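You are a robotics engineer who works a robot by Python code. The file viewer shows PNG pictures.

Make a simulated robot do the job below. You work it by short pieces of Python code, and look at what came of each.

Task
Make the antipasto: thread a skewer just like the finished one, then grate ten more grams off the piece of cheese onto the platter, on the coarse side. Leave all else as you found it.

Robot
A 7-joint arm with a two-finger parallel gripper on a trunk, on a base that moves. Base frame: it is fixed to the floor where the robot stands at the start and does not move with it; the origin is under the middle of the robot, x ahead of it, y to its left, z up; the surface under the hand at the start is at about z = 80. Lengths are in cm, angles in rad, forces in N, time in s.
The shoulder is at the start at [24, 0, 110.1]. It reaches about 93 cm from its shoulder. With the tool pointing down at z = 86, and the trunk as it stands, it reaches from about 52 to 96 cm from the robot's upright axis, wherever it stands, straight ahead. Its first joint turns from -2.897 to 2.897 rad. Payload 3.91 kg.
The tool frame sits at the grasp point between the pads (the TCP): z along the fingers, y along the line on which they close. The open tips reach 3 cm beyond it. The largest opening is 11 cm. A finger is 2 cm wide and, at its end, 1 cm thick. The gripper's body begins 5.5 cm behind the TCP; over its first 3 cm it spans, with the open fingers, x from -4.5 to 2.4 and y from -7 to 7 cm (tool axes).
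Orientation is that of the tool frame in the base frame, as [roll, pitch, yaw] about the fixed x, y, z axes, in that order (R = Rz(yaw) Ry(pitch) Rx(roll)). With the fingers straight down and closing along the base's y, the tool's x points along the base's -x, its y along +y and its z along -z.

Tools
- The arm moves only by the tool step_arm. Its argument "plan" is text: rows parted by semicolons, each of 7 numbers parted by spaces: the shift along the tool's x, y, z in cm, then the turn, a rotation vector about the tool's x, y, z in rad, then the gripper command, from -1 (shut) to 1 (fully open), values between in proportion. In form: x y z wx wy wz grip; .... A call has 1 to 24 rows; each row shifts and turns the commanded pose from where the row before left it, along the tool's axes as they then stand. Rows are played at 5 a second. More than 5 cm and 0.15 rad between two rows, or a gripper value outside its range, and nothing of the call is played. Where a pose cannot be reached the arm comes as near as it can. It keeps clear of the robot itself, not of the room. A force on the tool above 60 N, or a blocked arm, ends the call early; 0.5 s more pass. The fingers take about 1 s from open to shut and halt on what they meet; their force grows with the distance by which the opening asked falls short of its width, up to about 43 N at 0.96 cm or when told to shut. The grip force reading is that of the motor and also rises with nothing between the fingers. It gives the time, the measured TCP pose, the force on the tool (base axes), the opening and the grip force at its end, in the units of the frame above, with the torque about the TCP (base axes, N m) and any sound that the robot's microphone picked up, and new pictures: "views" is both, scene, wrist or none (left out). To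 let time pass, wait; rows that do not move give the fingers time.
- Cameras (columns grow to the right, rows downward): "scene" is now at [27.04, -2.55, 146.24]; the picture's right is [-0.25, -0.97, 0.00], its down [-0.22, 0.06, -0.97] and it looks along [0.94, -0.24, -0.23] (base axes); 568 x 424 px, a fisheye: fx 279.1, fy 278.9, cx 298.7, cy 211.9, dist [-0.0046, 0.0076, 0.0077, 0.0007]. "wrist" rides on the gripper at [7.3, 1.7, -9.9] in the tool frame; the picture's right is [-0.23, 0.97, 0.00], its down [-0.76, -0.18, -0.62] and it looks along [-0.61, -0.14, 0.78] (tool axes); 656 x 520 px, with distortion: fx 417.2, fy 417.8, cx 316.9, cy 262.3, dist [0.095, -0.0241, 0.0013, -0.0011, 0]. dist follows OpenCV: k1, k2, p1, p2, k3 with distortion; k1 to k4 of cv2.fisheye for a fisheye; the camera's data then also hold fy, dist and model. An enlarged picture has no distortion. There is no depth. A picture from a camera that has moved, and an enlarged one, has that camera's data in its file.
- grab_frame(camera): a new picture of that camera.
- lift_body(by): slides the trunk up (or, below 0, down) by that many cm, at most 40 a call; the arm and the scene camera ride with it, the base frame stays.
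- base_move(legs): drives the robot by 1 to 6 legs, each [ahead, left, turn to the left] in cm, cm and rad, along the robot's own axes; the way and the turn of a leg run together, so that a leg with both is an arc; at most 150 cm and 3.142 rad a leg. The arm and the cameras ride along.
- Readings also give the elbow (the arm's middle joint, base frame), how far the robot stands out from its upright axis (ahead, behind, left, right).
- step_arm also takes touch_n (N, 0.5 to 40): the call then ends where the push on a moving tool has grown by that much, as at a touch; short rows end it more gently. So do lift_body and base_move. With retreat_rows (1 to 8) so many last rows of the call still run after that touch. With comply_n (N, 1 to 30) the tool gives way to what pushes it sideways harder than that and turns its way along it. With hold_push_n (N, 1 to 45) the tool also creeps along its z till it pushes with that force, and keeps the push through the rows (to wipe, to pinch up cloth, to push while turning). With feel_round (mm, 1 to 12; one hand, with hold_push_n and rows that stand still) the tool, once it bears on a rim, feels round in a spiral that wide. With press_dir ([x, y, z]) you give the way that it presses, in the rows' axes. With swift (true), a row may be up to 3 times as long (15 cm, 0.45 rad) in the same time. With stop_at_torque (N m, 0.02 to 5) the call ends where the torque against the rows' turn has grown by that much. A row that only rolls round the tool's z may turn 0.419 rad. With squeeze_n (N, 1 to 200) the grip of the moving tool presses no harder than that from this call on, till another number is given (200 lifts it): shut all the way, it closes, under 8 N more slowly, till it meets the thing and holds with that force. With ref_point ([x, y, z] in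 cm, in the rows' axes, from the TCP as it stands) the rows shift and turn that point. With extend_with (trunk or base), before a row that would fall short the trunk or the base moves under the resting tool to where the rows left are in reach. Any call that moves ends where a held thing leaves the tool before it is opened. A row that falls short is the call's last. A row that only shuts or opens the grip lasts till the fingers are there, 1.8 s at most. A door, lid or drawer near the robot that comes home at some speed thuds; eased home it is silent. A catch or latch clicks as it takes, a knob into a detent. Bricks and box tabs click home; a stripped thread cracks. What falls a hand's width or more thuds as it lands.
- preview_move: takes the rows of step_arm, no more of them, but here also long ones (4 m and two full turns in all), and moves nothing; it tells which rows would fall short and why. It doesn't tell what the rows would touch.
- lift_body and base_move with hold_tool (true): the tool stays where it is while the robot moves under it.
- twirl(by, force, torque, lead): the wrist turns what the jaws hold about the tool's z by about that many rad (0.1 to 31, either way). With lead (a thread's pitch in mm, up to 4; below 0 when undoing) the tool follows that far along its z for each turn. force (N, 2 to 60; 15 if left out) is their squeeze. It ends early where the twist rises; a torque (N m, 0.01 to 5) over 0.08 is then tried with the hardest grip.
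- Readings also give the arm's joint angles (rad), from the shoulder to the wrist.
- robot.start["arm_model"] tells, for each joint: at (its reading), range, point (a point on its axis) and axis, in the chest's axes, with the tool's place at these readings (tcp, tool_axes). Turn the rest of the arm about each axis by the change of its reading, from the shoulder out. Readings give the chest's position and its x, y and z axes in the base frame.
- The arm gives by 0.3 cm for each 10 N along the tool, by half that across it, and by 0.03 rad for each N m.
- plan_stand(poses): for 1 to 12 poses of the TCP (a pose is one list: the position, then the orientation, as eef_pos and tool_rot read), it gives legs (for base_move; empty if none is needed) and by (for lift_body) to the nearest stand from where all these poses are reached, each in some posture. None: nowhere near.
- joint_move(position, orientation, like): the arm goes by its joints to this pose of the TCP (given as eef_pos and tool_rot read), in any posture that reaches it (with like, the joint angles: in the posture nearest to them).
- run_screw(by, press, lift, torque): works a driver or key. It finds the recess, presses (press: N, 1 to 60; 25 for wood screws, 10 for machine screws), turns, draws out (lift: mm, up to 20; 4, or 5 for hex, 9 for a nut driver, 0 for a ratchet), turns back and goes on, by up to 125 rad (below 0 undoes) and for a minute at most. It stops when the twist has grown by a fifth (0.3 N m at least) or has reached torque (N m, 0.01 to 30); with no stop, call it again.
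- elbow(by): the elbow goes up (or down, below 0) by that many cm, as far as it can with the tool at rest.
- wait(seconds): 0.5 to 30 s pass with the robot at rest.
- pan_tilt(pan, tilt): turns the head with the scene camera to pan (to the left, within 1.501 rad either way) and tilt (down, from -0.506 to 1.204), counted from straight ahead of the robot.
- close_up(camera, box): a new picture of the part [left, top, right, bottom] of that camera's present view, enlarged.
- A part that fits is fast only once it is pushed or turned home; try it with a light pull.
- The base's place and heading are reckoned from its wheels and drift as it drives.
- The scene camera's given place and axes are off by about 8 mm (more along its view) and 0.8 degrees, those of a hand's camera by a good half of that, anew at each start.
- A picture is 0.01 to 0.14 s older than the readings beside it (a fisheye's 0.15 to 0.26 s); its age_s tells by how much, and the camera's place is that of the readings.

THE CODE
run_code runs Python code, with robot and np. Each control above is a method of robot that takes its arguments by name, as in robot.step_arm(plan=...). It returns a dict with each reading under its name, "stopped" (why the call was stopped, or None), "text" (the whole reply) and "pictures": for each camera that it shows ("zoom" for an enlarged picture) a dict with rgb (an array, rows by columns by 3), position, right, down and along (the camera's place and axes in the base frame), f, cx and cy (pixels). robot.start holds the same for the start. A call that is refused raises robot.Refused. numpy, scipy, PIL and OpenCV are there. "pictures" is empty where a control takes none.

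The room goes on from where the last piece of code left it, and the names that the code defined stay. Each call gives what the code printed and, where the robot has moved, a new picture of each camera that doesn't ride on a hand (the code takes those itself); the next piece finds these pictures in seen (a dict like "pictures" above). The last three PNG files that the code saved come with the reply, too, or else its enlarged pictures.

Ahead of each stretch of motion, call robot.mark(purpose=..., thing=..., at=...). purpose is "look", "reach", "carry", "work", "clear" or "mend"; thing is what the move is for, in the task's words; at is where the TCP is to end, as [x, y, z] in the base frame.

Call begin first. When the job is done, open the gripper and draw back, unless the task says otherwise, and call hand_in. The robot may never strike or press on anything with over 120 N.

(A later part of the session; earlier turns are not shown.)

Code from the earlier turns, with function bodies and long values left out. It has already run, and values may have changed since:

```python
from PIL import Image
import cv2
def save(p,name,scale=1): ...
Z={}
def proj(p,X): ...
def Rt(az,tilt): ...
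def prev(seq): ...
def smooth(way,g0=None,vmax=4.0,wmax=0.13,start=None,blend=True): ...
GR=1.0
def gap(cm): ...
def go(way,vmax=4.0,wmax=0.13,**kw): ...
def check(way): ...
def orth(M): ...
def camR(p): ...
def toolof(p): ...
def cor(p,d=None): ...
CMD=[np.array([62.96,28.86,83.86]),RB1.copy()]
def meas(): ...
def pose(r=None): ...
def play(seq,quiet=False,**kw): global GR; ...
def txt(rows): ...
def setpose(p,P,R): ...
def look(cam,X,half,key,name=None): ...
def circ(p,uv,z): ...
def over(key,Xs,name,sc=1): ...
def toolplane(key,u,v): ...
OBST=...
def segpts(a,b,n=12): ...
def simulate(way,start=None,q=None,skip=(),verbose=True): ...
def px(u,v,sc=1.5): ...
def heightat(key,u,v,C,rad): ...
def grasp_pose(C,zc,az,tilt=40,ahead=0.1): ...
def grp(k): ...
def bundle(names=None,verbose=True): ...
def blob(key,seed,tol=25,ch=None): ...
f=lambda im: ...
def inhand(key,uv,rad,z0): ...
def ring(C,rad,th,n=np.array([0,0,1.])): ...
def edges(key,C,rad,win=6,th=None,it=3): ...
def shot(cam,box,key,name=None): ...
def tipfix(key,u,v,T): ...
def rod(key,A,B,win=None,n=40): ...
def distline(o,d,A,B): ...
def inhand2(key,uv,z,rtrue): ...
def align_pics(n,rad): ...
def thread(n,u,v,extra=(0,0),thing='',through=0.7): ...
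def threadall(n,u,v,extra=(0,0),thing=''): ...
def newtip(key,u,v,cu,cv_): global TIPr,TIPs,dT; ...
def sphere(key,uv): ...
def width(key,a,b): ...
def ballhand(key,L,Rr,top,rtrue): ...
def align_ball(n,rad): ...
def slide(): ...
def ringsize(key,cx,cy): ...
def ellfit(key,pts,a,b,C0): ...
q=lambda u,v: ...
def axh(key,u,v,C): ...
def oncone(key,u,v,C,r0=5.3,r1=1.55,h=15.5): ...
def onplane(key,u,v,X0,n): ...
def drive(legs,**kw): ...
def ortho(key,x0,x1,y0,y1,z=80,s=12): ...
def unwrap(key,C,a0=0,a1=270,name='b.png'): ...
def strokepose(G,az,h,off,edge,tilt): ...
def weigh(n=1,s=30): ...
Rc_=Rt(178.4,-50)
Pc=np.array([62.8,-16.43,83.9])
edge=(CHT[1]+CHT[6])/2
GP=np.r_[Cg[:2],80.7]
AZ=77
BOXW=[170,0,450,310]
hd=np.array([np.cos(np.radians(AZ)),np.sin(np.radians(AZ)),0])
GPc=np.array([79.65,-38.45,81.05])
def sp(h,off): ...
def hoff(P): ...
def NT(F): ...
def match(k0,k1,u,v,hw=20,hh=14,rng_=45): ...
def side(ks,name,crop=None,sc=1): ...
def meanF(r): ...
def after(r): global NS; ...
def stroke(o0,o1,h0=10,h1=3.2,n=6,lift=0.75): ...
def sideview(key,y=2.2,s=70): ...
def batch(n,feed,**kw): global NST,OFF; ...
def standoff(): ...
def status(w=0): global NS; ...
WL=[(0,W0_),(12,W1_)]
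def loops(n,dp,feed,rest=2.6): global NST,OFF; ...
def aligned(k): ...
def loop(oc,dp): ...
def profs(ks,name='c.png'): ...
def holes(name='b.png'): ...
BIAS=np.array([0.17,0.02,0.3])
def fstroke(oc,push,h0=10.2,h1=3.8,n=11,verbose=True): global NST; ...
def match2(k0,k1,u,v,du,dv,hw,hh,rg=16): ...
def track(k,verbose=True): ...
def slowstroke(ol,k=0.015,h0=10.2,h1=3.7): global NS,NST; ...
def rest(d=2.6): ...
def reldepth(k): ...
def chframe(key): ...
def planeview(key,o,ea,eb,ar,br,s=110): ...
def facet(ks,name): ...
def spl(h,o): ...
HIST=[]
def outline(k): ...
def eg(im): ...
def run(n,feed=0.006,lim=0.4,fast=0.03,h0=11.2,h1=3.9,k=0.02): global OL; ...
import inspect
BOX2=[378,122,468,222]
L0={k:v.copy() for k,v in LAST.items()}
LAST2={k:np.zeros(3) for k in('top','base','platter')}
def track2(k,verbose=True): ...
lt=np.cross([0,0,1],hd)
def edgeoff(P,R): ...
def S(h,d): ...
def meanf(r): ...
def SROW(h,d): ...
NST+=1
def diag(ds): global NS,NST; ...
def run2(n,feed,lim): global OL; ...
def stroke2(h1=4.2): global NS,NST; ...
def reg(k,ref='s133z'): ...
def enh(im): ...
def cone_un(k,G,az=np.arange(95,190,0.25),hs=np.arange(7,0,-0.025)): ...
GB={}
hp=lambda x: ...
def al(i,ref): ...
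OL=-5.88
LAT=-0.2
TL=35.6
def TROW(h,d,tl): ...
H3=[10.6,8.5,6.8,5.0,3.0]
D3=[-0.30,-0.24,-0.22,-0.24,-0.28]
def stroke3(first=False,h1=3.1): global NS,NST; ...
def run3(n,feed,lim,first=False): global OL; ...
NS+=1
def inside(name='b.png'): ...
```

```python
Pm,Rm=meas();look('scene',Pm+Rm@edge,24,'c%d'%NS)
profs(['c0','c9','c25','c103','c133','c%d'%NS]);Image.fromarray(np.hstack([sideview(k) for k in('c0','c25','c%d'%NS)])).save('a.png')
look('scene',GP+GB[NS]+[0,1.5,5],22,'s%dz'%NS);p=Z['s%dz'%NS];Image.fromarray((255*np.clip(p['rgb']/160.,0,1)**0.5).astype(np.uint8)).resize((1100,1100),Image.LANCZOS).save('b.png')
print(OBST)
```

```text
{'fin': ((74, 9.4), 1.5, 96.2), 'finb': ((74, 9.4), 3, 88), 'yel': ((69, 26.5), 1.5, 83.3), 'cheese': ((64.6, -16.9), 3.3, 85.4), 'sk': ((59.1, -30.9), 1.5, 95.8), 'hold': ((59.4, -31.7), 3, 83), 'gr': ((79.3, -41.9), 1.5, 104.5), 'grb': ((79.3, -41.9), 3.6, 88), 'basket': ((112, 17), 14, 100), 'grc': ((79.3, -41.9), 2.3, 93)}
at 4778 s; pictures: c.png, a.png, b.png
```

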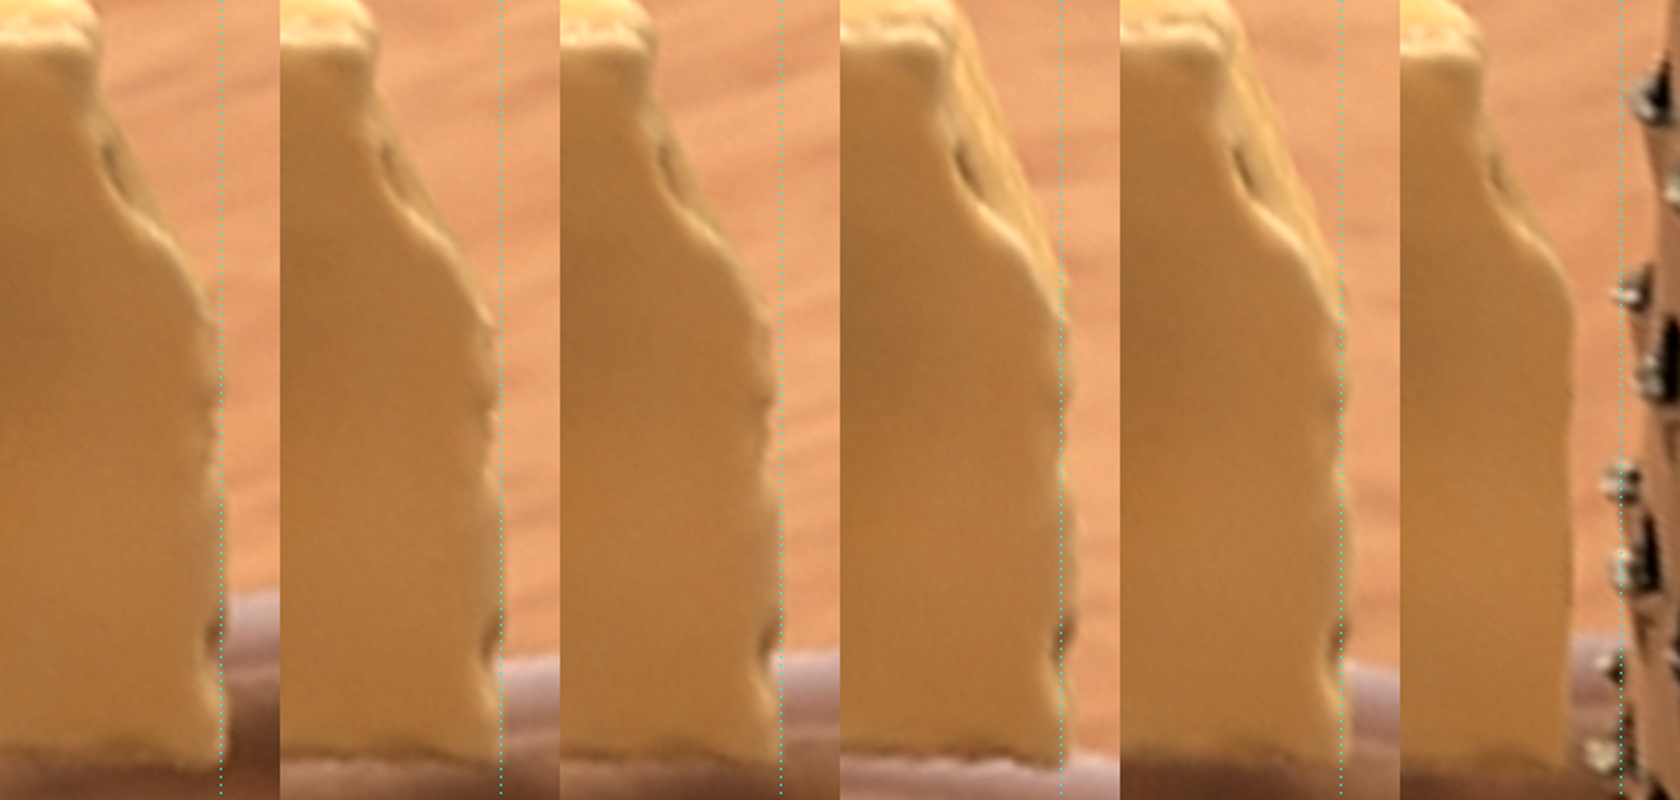

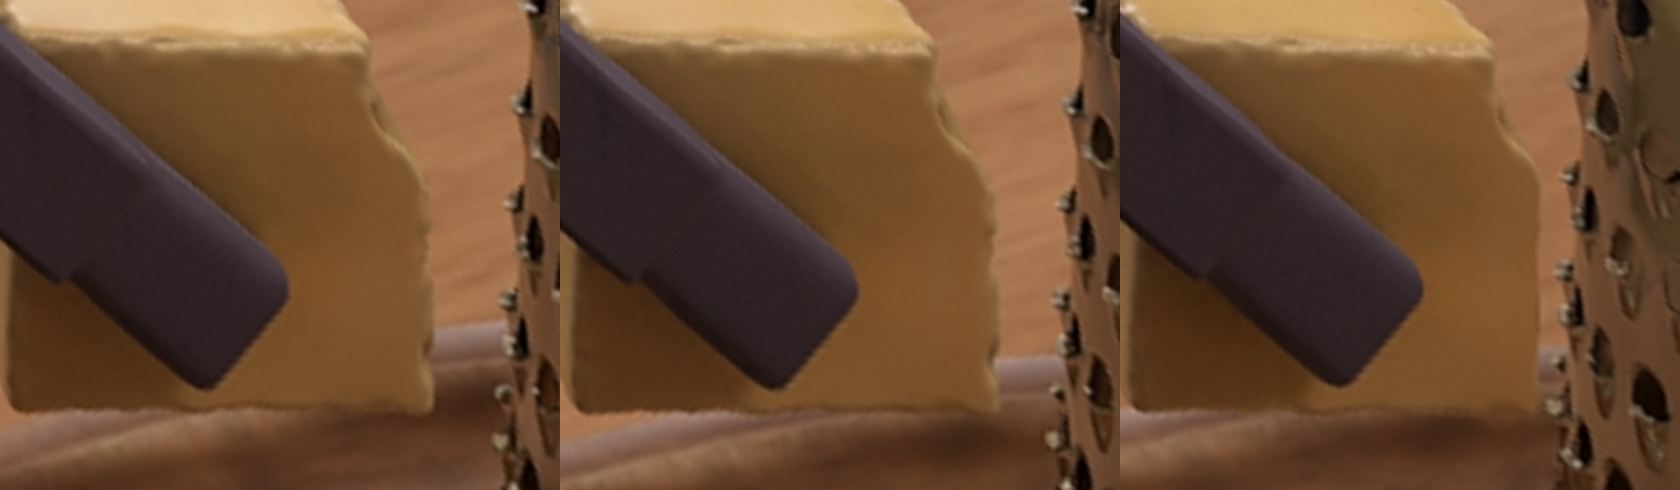

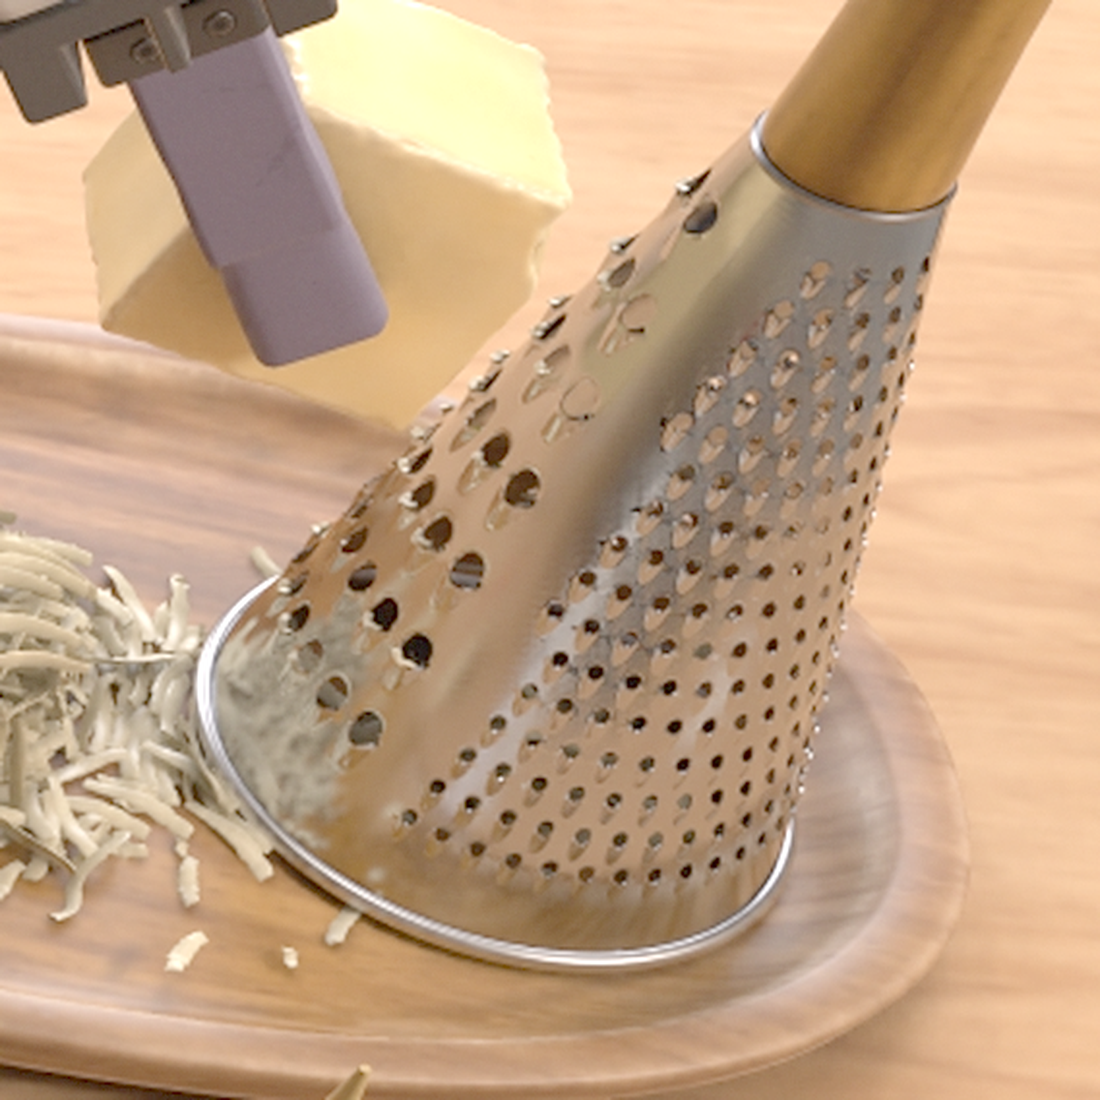

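```python
CMD[0]=meas()[0]+BIAS
g=(GP+GB[NS])[:2];print('grater',g)
for k in('gr','grb','grc'):OBST[k]=(tuple(g),)+OBST[k][1:]
w1=[(np.array([79.0,-27.5,95.5]),Rt(80,-50),-1)]
w2=[(np.array([73,-20,95.]),Rt(130,-44),-1),(Pc+[0.5,0,6],Rc_,-1),(Pc+[0,0,0.9],Rc_,-1)]
print(pose()[0]);simulate(w1+w2,skip=('cheese',));prev(w1+w2)
robot.mark(purpose='carry',thing='piece of cheese',at=list(map(float,Pc)))
r=go(w1,vmax=3.0)
Pm,Rm=meas();look('scene',Pm+Rm@edge+[0,1,2],24,'cw');save(Z['cw'],'a.png',1.6)
shot('scene',[355,150,475,240],'pl1');save(Z['pl1'],'b.png',1.8)
```

```text
grater [ 78.122 -46.527]
[ 80.083 -37.044  95.428]
rows 18 err 0.0 elbow [ 51.923  19.751 100.718] min z 96.7 q [-0.689  1.323  1.93   2.434  2.862  1.697 -1.724] 
  {'fin': (7.1, 'fore'), 'sk': (6.1, 'body'), 'hold': (6.6, 'body'), 'gr': (7.7, 'fing'), 'grb': (7.7, 'fing'), 'grc': (6.9, 'fing'), 'table': (4.9, 'body')}
every row is in reach
t 4779.9 pos [78.81, -27.52, 95.12] rot [-3.141, -0.877, -1.744] F [0.0, -0.4, -1.6] T [0.0, 0.0, 0.02] gap 4.4 21.3 stop None
  q [-0.468, 1.33, 1.344, 1.395, 1.164, 1.187, 0.953] elbow [56.25, 12.9, 103.04] chest [13.18, 0.16, 110.77]
  > joints allow a turn about the tool's z of: [2.094, -4.887]
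  meas-cmd [-0.148 -0.02  -0.368] [-0.004  0.001  0.001]
at 4780 s; pictures: scene, a.png, b.png
```

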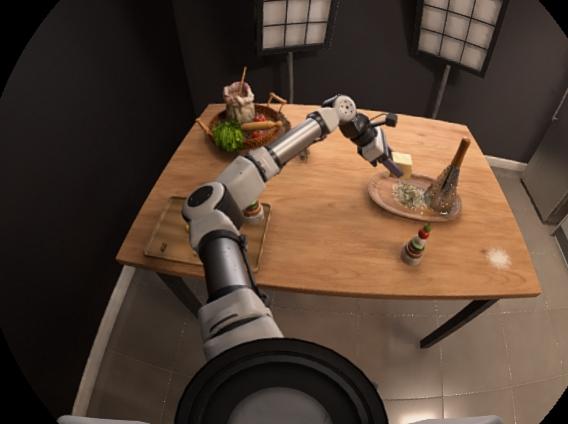

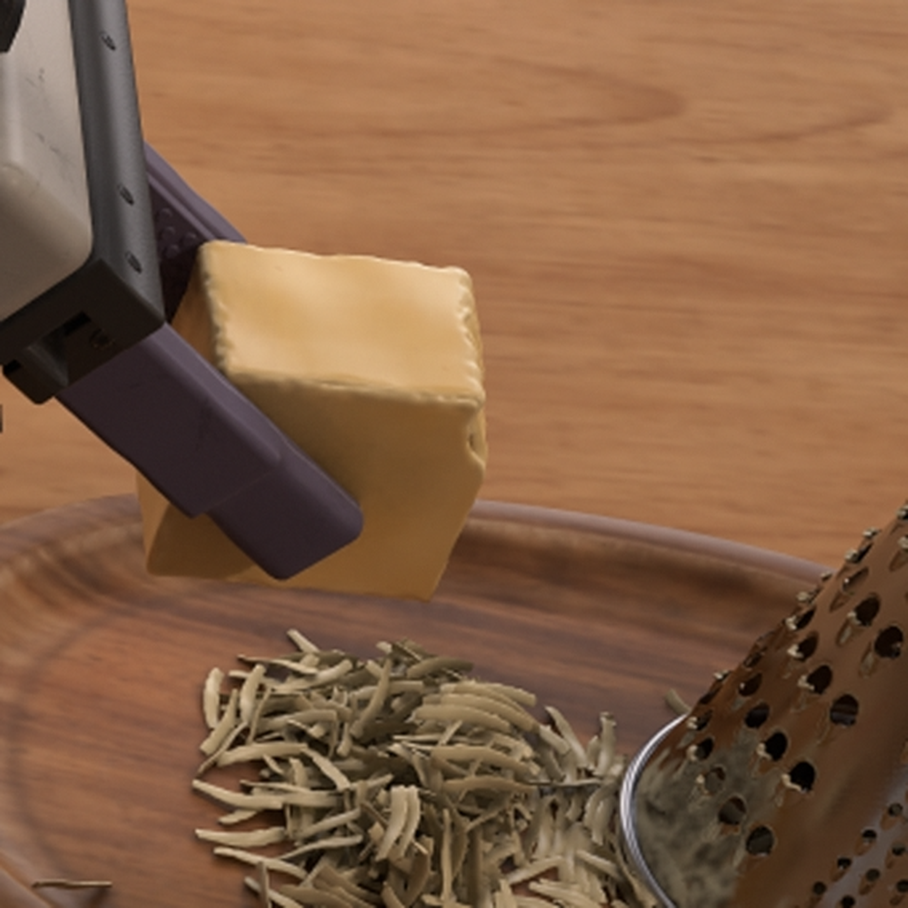

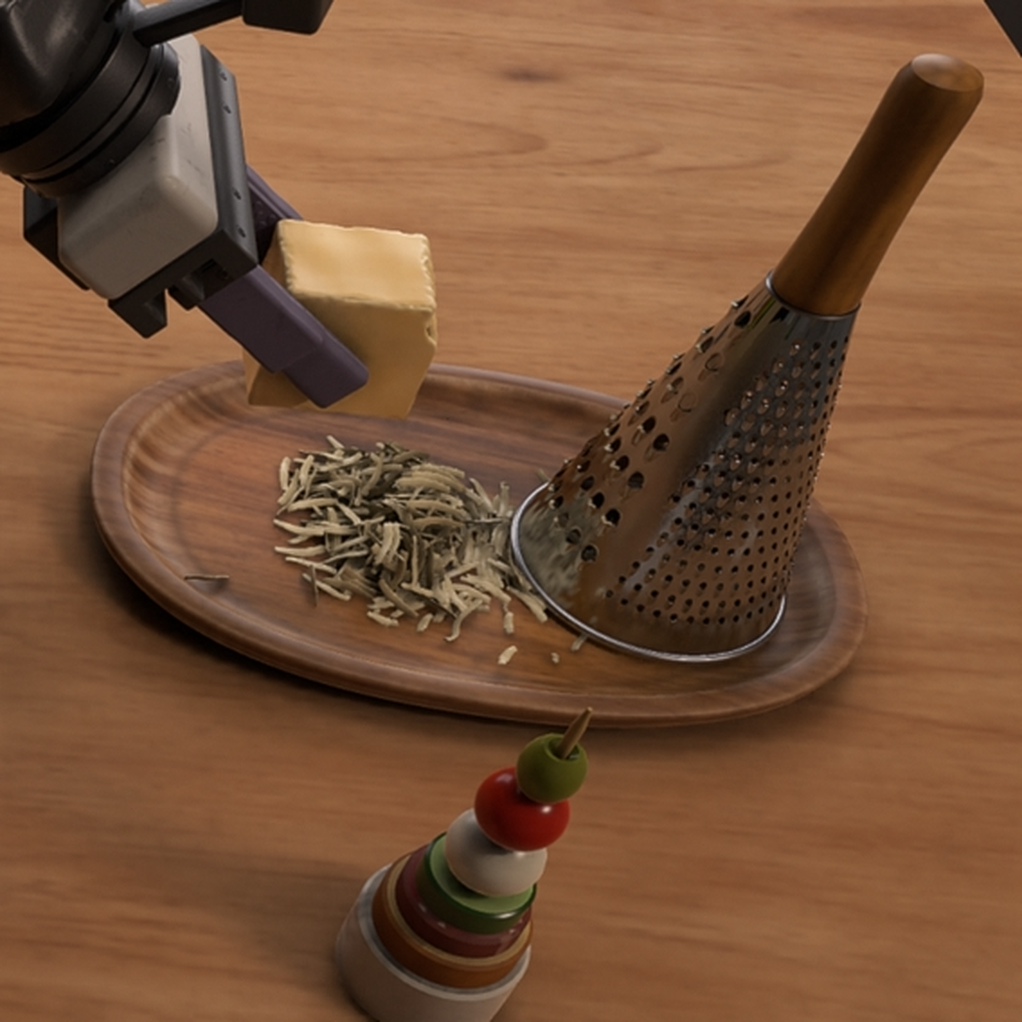

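```python
WL.append((NST,weigh(14,30)));print([k for k in Z if not(k[0] in 'gvc' and k[1:].rstrip('z').isdigit())])
```

```text
['mean force: [-0.03, -0.03, -1.37]']
[[-0.03  0.01  0.    0.    0.   -0.03  0.02 -0.01 -0.03  0.    0.02  0.   -0.02  0.01]
 [-0.03 -0.04  0.03  0.    0.01  0.    0.    0.    0.02 -0.02  0.03  0.04  0.02  0.02]
 [-1.37 -1.41 -1.35 -1.39 -1.44 -1.39 -1.41 -1.39 -1.4  -1.4  -1.31 -1.41 -1.41 -1.39]] [-0.004  0.006 -1.391]
['tray', 'sk', 'ch', 'gr', 'pl', 'all', 'w_sk', 'w_r', 'w_l', 's1', 's2', 's3', 'hand', 'wf1', 'wf2', 'w1', 'w1z', 's1z', 'w1l', 'w1m', 'w1t', 'w2', 'w3', 'w4', 'tmp', 'w4z', 's4z', 's4y', 's5', 's5w', 's6', 's6z', 'w6', 's7', 's8', 'w9', 's9', 'w9h', 's9b', 's9t', 's9f', 'w10', 'w10f', 's10', 'w10m', 'w11', 'w12', 'w13', 's13', 'w14', 's14', 'w15', 's15', 'w16', 's16', 'w17', 's17', 'w18', 'w19', 's19', 'w20', 'w21', 'w22', 'w23', 's23', 'w24', 'w25', 's25', 'w26', 'w27', 's27', 'w28', 'w29', 's29', 'w30', 'w31', 'w32', 's32', 'w33', 'w34', 's34', 'w35', 'w36', 'w37', 's37', 'w37c', 'w38', 'w38f', 'w38c', 'w39', 's39', 'w40', 'w41', 's41', 'sfull', 's42', 'w42', 'w42g', 'w42p', 's42p', 's42h', 'w43', 'w43g', 's44', 's44p', 'w44', 's44g', 'w45', 'w46', 'w47', 's47', 's47z', 's48', 's49', 'w49', 'w49c', 's49c', 's50f', 'w51', 's51', 'w52', 'w53', 's53', 'gx', 'h8', 's9z', 'f1', 's50z', 's75z', 'c75b', 's103z', 'wide1', 'h0', 'h1', 's133z', 's160z', 'cw', 'pl1']
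at 5200 s; pictures: scene
```

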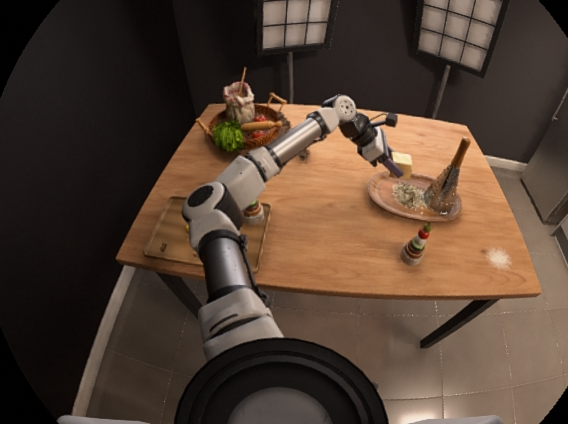

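```python
robot.mark(purpose='carry',thing='piece of cheese',at=list(map(float,Pc)))
r=go(w2,vmax=3.5)
print(meas()[0],'want',[62.52,-16.45,83.63+0.9])
P,R=pose();r=play([(P-[0,0,d],R,-1) for d in(0.3,0.55,0.75,0.9,1.02,1.14,1.26)],touch_n=2.0);print(meas()[0])
look('scene',Pc+[2,0,0],50,'cd');save(Z['cd'],'a.png',1.5)
```

```text
t 5203.9 pos [62.71, -16.25, 84.44] rot [3.14, -0.873, -0.026] F [-1.1, 0.0, -1.0] T [0.03, 0.02, 0.03] gap 4.4 20.8 stop None
  q [-0.623, 1.496, 1.983, 2.443, 2.775, 1.646, -1.901] elbow [54.06, 18.5, 106.14] chest [13.12, 0.05, 110.16]
  > joints allow a turn about the tool's z of: [5.585, -1.222]
  meas-cmd [-0.18   0.186 -0.317] [-0.    -0.001  0.002]
[ 62.62  -16.244  84.483] want [62.52, -16.45, 84.53]
t 5205.4 pos [62.6, -16.38, 83.81] rot [3.141, -0.877, -0.024] F [0.2, 0.6, 0.3] T [0.0, -0.06, 0.02] gap 4.4 21.0 stop stopped in row 5: the force on the tool changed by as much as was asked; the commanded pose now lies on the row's line, as far along as the tool got
  q [-0.616, 1.482, 2.0, 2.429, 2.796, 1.642, -1.904] elbow [54.26, 18.06, 105.49] chest [13.12, 0.05, 110.16]
  > joints allow a turn about the tool's z of: [5.585, -1.222]
  > stopped in row 5: the force on the tool changed by as much as was asked; the commanded pose now lies on the row's line, as far along as the tool got
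  meas-cmd [0. 0. 0.] [0. 0. 0.]
[ 62.625 -16.47   83.82 ]
at 5205 s; pictures: scene, a.png
```

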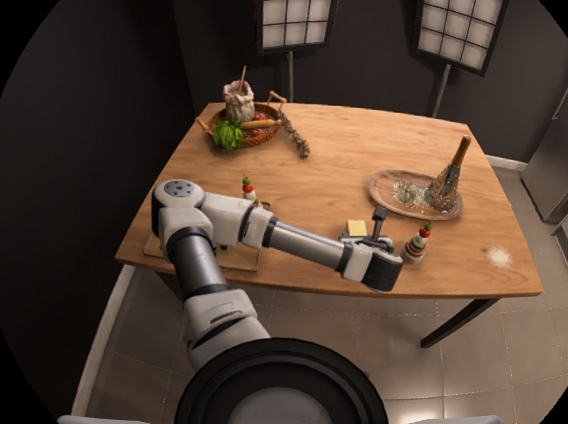

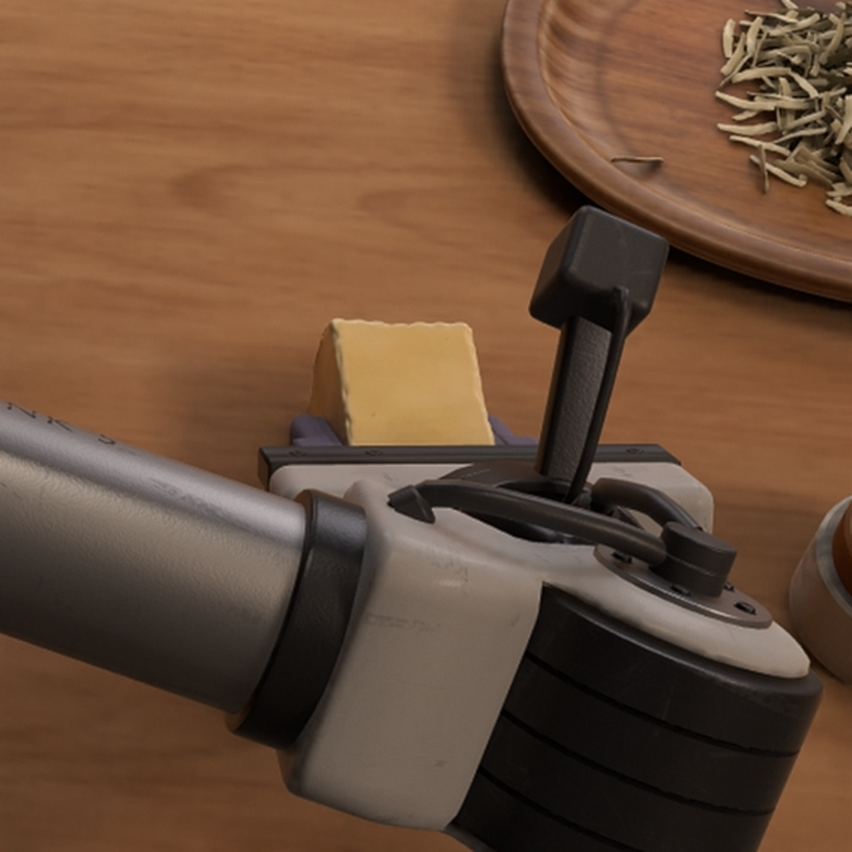

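```python
shot('scene',[355,150,475,240],'pl2')
def orth2(k,z,x0=66,x1=96,y0=-60,y1=-10,s=22):
    Y,X=np.meshgrid(np.arange(y1,y0,-1/s),np.arange(x1,x0,-1/s));uv=proj(cor(k),np.stack([X,Y,X*0+z],-1).reshape(-1,3)).reshape(*X.shape,2).astype(np.float32)
    im=cv2.remap(Z[k]['rgb'].astype(np.uint8),uv[...,0],uv[...,1],cv2.INTER_CUBIC);im=np.clip(im*1.4,0,255).astype(np.uint8)
    for x in range(int(np.ceil(x0/5))*5,int(x1),5):
        for y in range(int(np.ceil(y0/5))*5,int(y1),5):
            cv2.circle(im,(int((y1-y)*s),int((x1-x)*s)),2,(0,255,255),-1)
            if x%10==0 and y%10==0:cv2.putText(im,'%d,%d'%(x,y),(int((y1-y)*s),int((x1-x)*s)-4),0,0.4,(0,255,255),1)
    return im
Image.fromarray(np.vstack([orth2('pl',81.7),orth2('pl2',81.7)])).save('a.png')
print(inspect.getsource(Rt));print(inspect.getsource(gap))
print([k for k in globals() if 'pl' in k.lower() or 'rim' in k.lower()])
```

```text
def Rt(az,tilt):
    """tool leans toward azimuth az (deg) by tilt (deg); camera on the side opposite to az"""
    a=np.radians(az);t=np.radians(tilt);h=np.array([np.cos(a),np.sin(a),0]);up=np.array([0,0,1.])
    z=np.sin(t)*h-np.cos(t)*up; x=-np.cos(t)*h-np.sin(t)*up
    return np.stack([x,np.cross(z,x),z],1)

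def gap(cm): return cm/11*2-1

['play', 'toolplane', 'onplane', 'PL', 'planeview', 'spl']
at 5205 s; pictures: a.png
```

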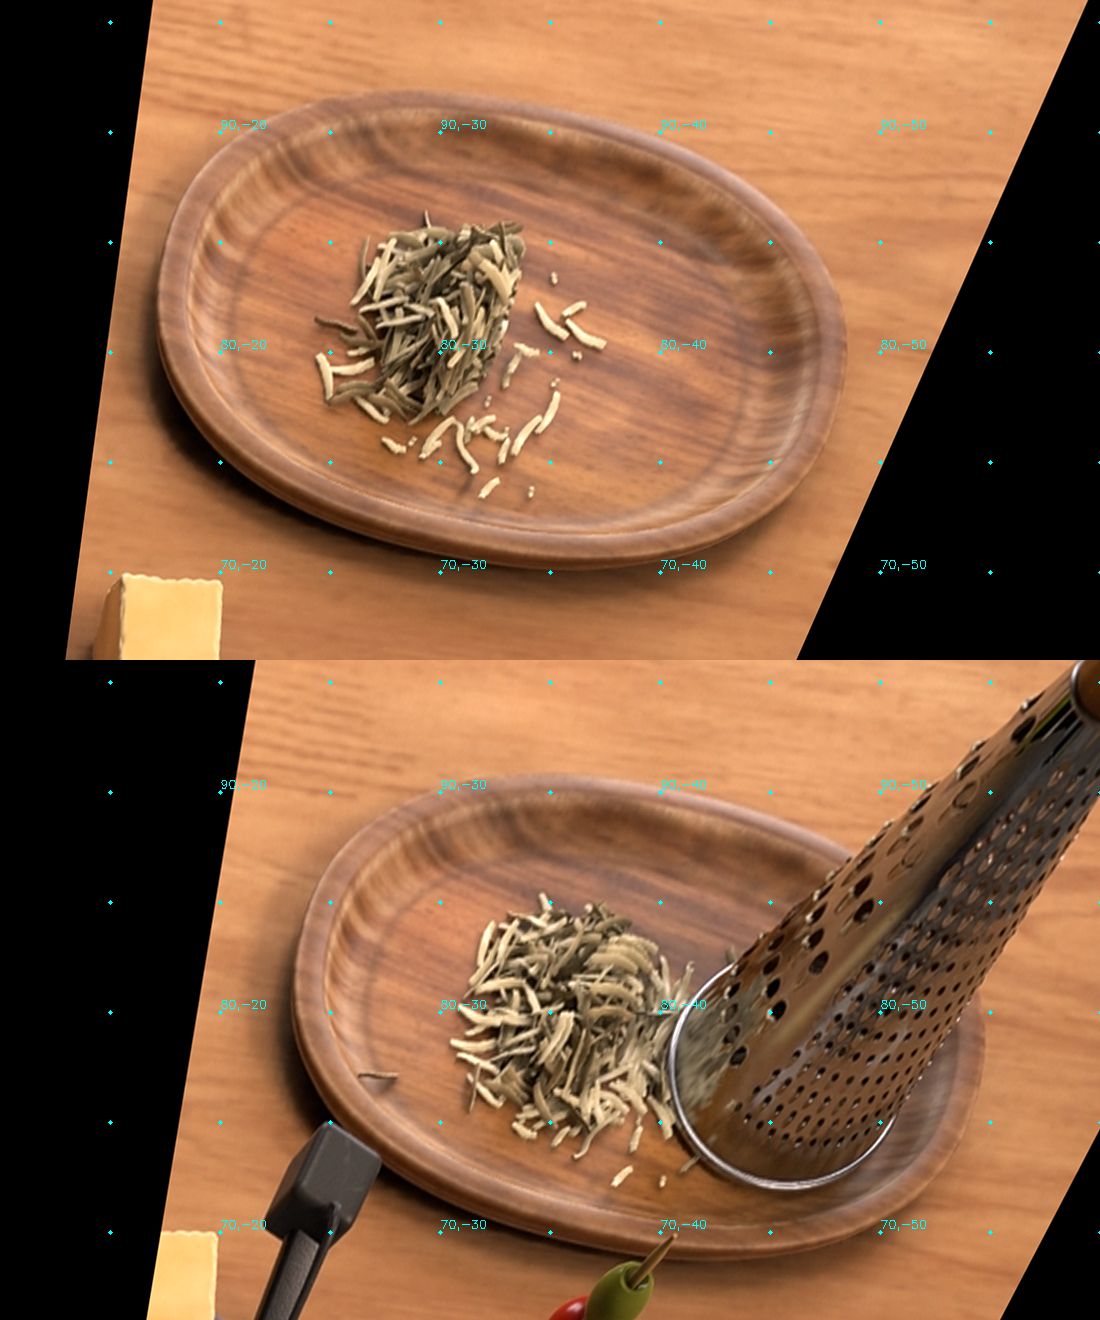

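```python
CMD[0]=meas()[0]+BIAS*[1,1,0.8];P,R=pose()
Rd=Rt(168.6,-20);Pd=np.array([82.1,-27.9,84.65])
wc=[(P+[-0.8,0,3.0],R,gap(7)),(P+[-0.5,0,8.0],Rt(177,-46),gap(7))]
wr=[(np.array([70,-19.5,95.]),Rt(173,-34),gap(3)),(Pd+[-1.5,1.0,8.0],Rd,-1),(Pd+[0,0,3.0],Rd,-1)]
GR_=GR;GR=gap(7);simulate(wc+wr,skip=('cheese',));simulate(wr,start=(wc[-1][0],wc[-1][1]));GR=GR_;prev(wc+wr)
robot.mark(purpose='clear',thing='piece of cheese',at=list(map(float,wc[-1][0])))
r=play([(P,R,gap(7))]+smooth(wc,g0=gap(7),vmax=2.5))
look('scene',Pc+[2,0,0],50,'cd');save(Z['cd'],'a.png',1.2)
```

```text
rows 10 err 0.0 elbow [ 58.734   5.678 107.212] min z 106.6 q [-0.25   1.488  1.56   1.449  1.951  1.384 -1.024] 
  {'sk': (4.7, 'body'), 'hold': (7.2, 'body'), 'table': (6.0, 'body')}
rows 8 err 0.0 elbow [ 58.733   5.677 107.198] min z 107.2 q [-0.25   1.487  1.56   1.449  1.951  1.384 -1.023] 
  {'cheese': (4.7, 'fing'), 'sk': (4.7, 'body')}
every row is in reach
t 5207.5 pos [62.14, -16.54, 91.89] rot [3.138, -0.796, -0.049] F [-0.4, 0.2, -0.7] T [0.03, -0.03, -0.02] gap 6.97 0.1 stop None
  q [-0.654, 1.632, 1.74, 2.503, 2.445, 1.623, -1.836] elbow [53.92, 19.11, 111.7] chest [13.12, 0.04, 110.21]
  > joints allow a turn about the tool's z of: [5.236, -1.745]
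  meas-cmd [-0.165 -0.142 -0.222] [-0.002  0.006 -0.   ]
at 5207 s; pictures: scene, a.png
```

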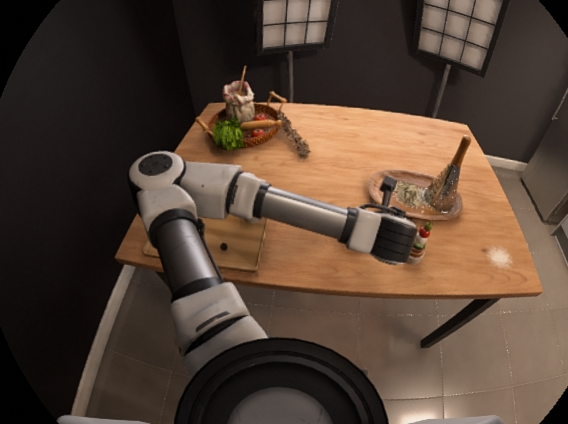

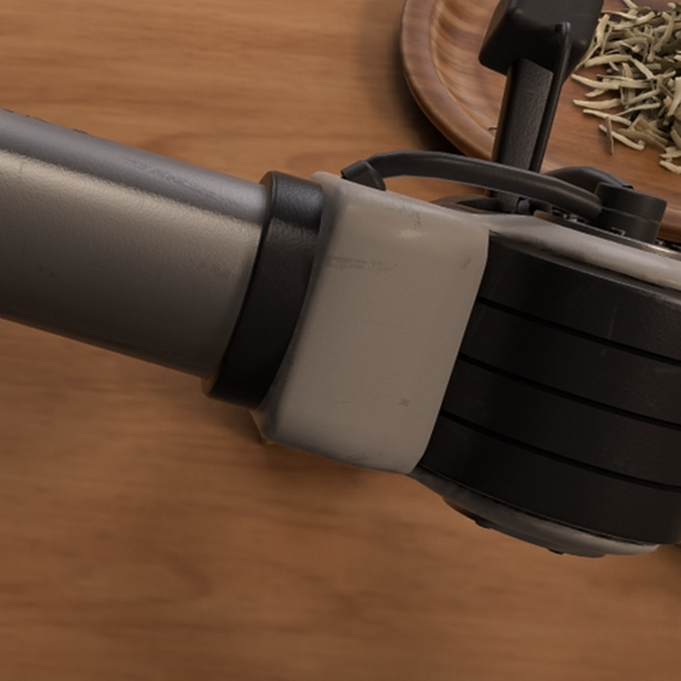

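```python
shot('wrist',None,'wc1');save(Z['wc1'],'c.png',1.4)
robot.mark(purpose='mend',thing='platter',at=list(map(float,Pd)))
r=go(wr,vmax=3.5)
shot('wrist',None,'wd1');save(Z['wd1'],'b.png',1.5);shot('scene',[335,150,475,255],'pl3');save(Z['pl3'],'a.png',1.7)
```

```text
t 5209.7 pos [82.04, -28.04, 87.13] rot [-3.141, -0.34, -0.199] F [0.0, 0.0, 0.0] T [0.01, 0.0, -0.01] gap 2.08 0.0 stop None
  q [-0.243, 1.538, 1.628, 1.443, 1.888, 1.33, -1.042] elbow [58.96, 5.55, 108.88] chest [13.12, 0.05, 110.21]
  > joints allow a turn about the tool's z of: [4.014, -2.443]
  meas-cmd [-0.067 -0.109 -0.445] [ 0.002  0.008 -0.   ]
at 5211 s; pictures: scene, c.png, b.png, a.png
```

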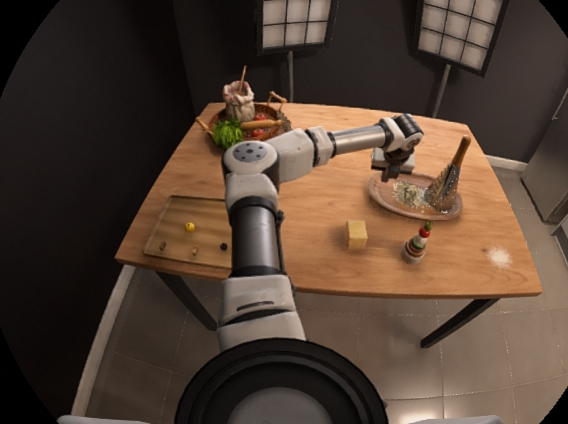

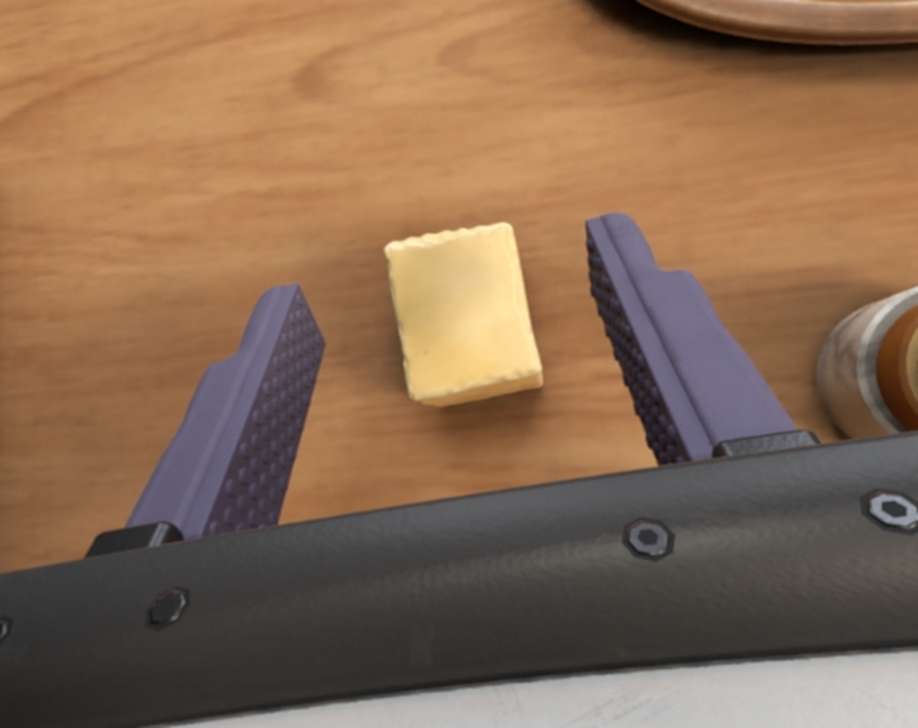

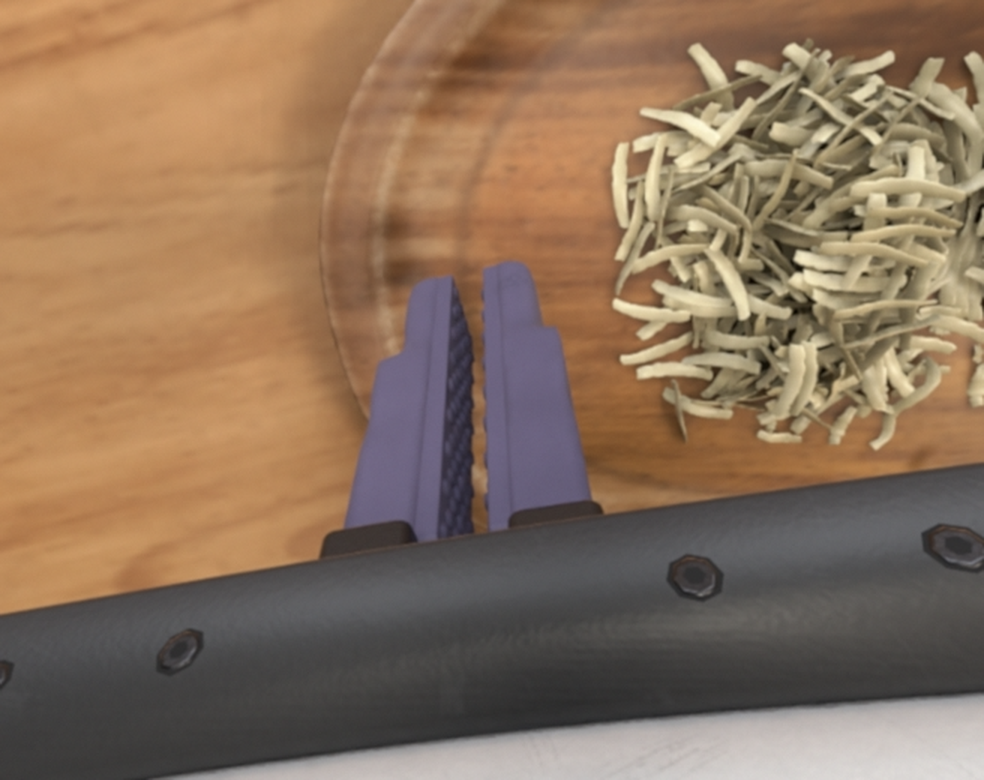

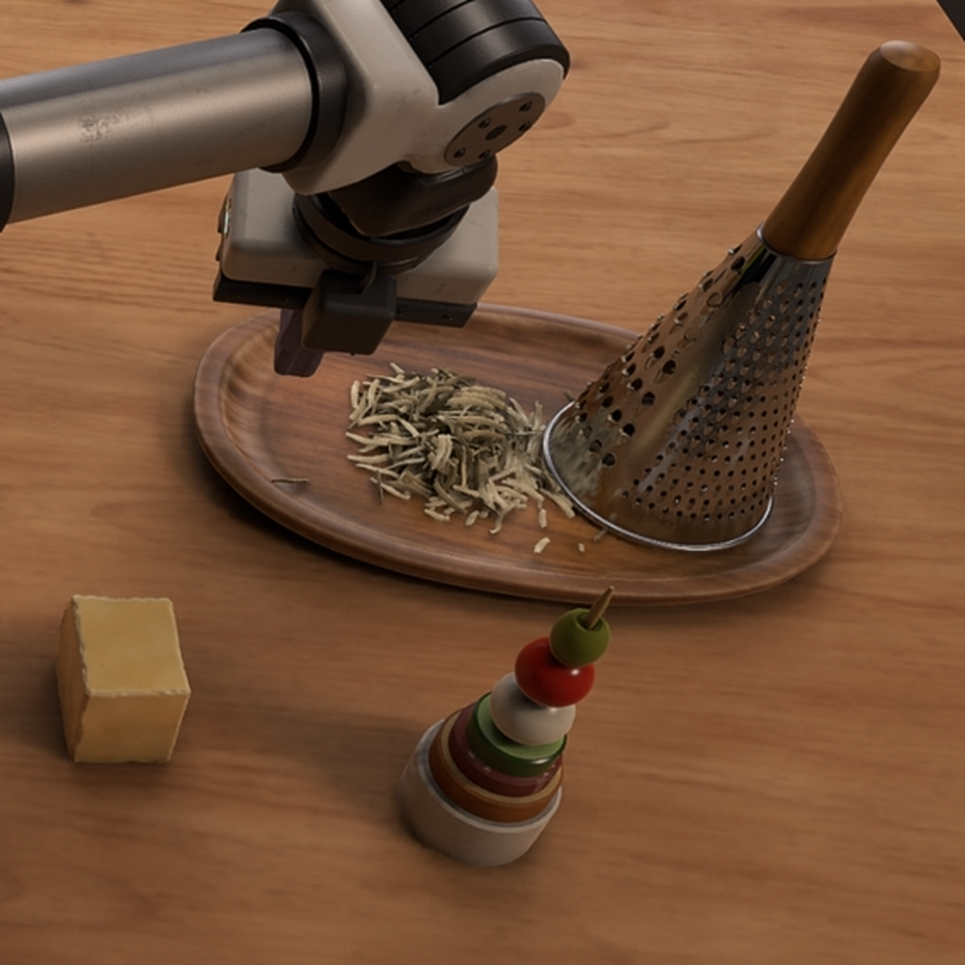

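```python
ud=np.array([np.cos(np.radians(78.6)),np.sin(np.radians(78.6)),0]);P0=np.array([82.15,-27.6,84.72])
robot.mark(purpose='mend',thing='platter',at=list(map(float,P0+ud*7.6)))
seq=[(P0+[0,-0.2,1.7],Rd,-1),(P0+[0,-0.1,0.6],Rd,-1),(P0+ud*0.1+[0,0,0.1],Rd,-1)]+[(P0+ud*d,Rd,-1) for d in(0.5,0.85,1.2,1.55,1.9,2.3,2.75,3.2,3.65,4.1,4.4)]
r=play(seq,touch_n=14)
shot('scene',[335,150,475,255],'pl4');save(Z['pl4'],'a.png',1.5);Image.fromarray(orth2('pl4',81.7)).save('b.png')
```

```text
t 5214.6 pos [82.86, -23.4, 84.37] rot [3.14, -0.34, -0.199] F [-0.5, -2.2, 1.3] T [-0.11, 0.04, -0.02] gap 0.02 12.9 stop None
  q [-0.346, 1.504, 1.665, 1.485, 1.915, 1.278, -0.997] elbow [57.97, 9.38, 107.28] chest [13.11, 0.03, 110.21]
  > joints allow a turn about the tool's z of: [4.014, -2.443]
  meas-cmd [-0.156 -0.109 -0.357] [-0.     0.009 -0.002]
at 5216 s; pictures: scene, a.png, b.png
```

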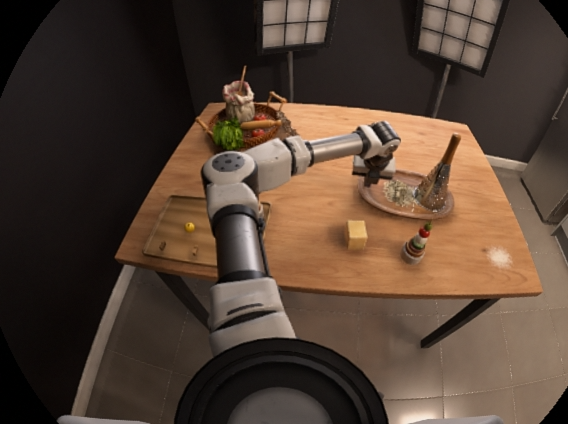

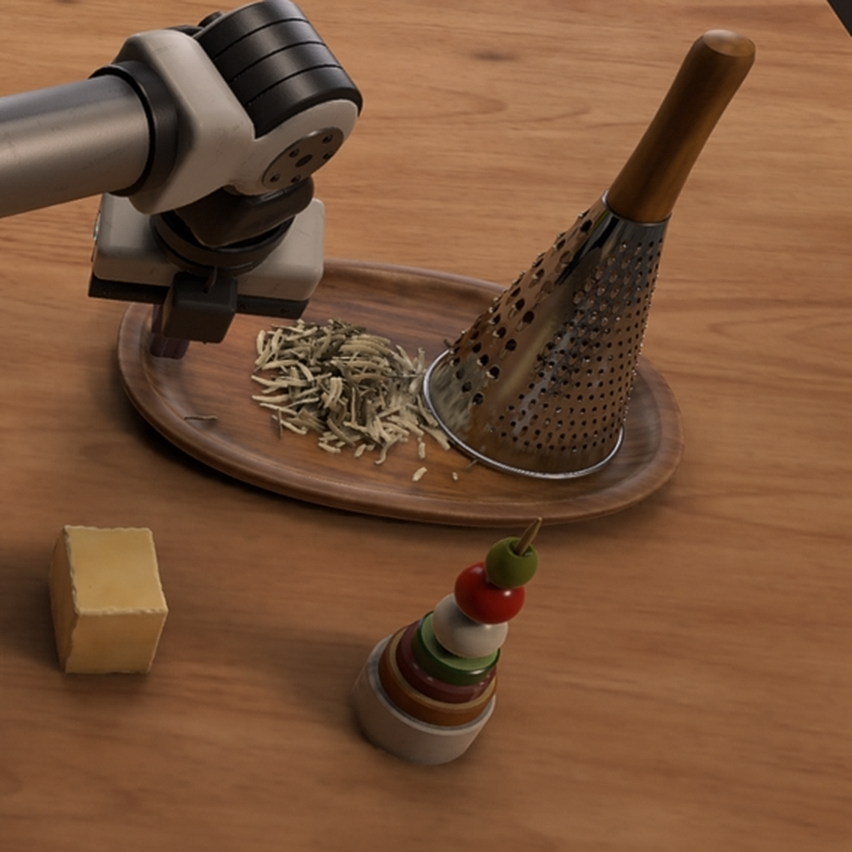

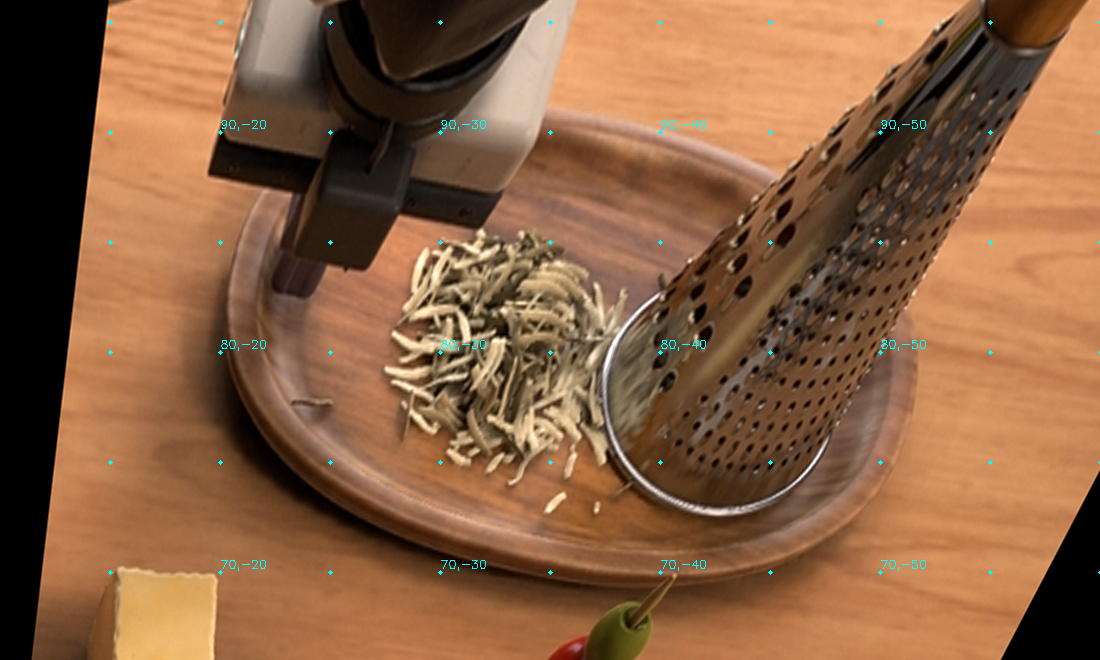

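```python
r=play([(P0+ud*d,Rd,-1) for d in(4.7,5.15,5.6,6.05,6.5,6.95,7.4,7.7)],touch_n=14)
if not r['stopped']:
    P1=P0+ud*7.7;g=np.array([79.4,-40.3])
    for k in('gr','grb','grc'):OBST[k]=(tuple(g),)+OBST[k][1:]
    wu=[(P1-ud*0.7+[0,0,3.0],Rd,-1),(np.array([81,-23,99.]),Rt(158,-18),gap(3)),(np.array([77.5,-29,110.]),Rt(143,-12),gap(7)),(np.array([75,-34,112.5]),Rt(133,-8),gap(7))]
    simulate(wu);prev(wu)
    robot.mark(purpose='reach',thing='grater',at=list(map(float,wu[-1][0])))
    r=go(wu,vmax=3.5)
shot('scene',[335,140,475,245],'pl5');save(Z['pl5'],'a.png',1.5);Image.fromarray(np.vstack([orth2('pl',81.7),orth2('pl5',81.7)])).save('b.png');print(r['stands out'],r['robot x, y, heading'])
```

```text
t 5221.2 pos [83.63, -20.11, 84.45] rot [3.14, -0.34, -0.199] F [-0.8, -3.0, 2.2] T [-0.07, 0.03, 0.0] gap 0.02 12.5 stop None
  q [-0.414, 1.504, 1.667, 1.506, 1.906, 1.264, -0.951] elbow [57.17, 11.36, 107.59] chest [13.1, 0.03, 110.21]
  > joints allow a turn about the tool's z of: [4.014, -2.618]
  meas-cmd [-0.056 -0.09  -0.268] [-0.     0.009 -0.001]
rows 10 err 0.0 elbow [ 57.497  -1.346 121.311] min z 108.6 q [-0.056  1.862  1.35   1.196  1.422  1.746 -0.368] 
  {'gr': (6.6, 'fing')}
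every row is in reach
t 5225.2 pos [74.91, -34.08, 112.06] rot [3.14, -0.136, -0.822] F [-0.1, 1.1, 0.0] T [0.02, -0.01, 0.01] gap 7.02 0.2 stop None
  q [-0.056, 1.869, 1.372, 1.203, 1.405, 1.73, -0.374] elbow [57.41, -0.84, 121.4] chest [13.12, 0.04, 110.21]
  > joints allow a turn about the tool's z of: [3.316, -2.618]
  meas-cmd [-0.156 -0.142 -0.5  ] [ 0.001  0.004 -0.001]
[80.8, 34.0, 34.0, 42.4] [-0.87, -0.15, 0.003]
at 5226 s; pictures: scene, a.png, b.png
```

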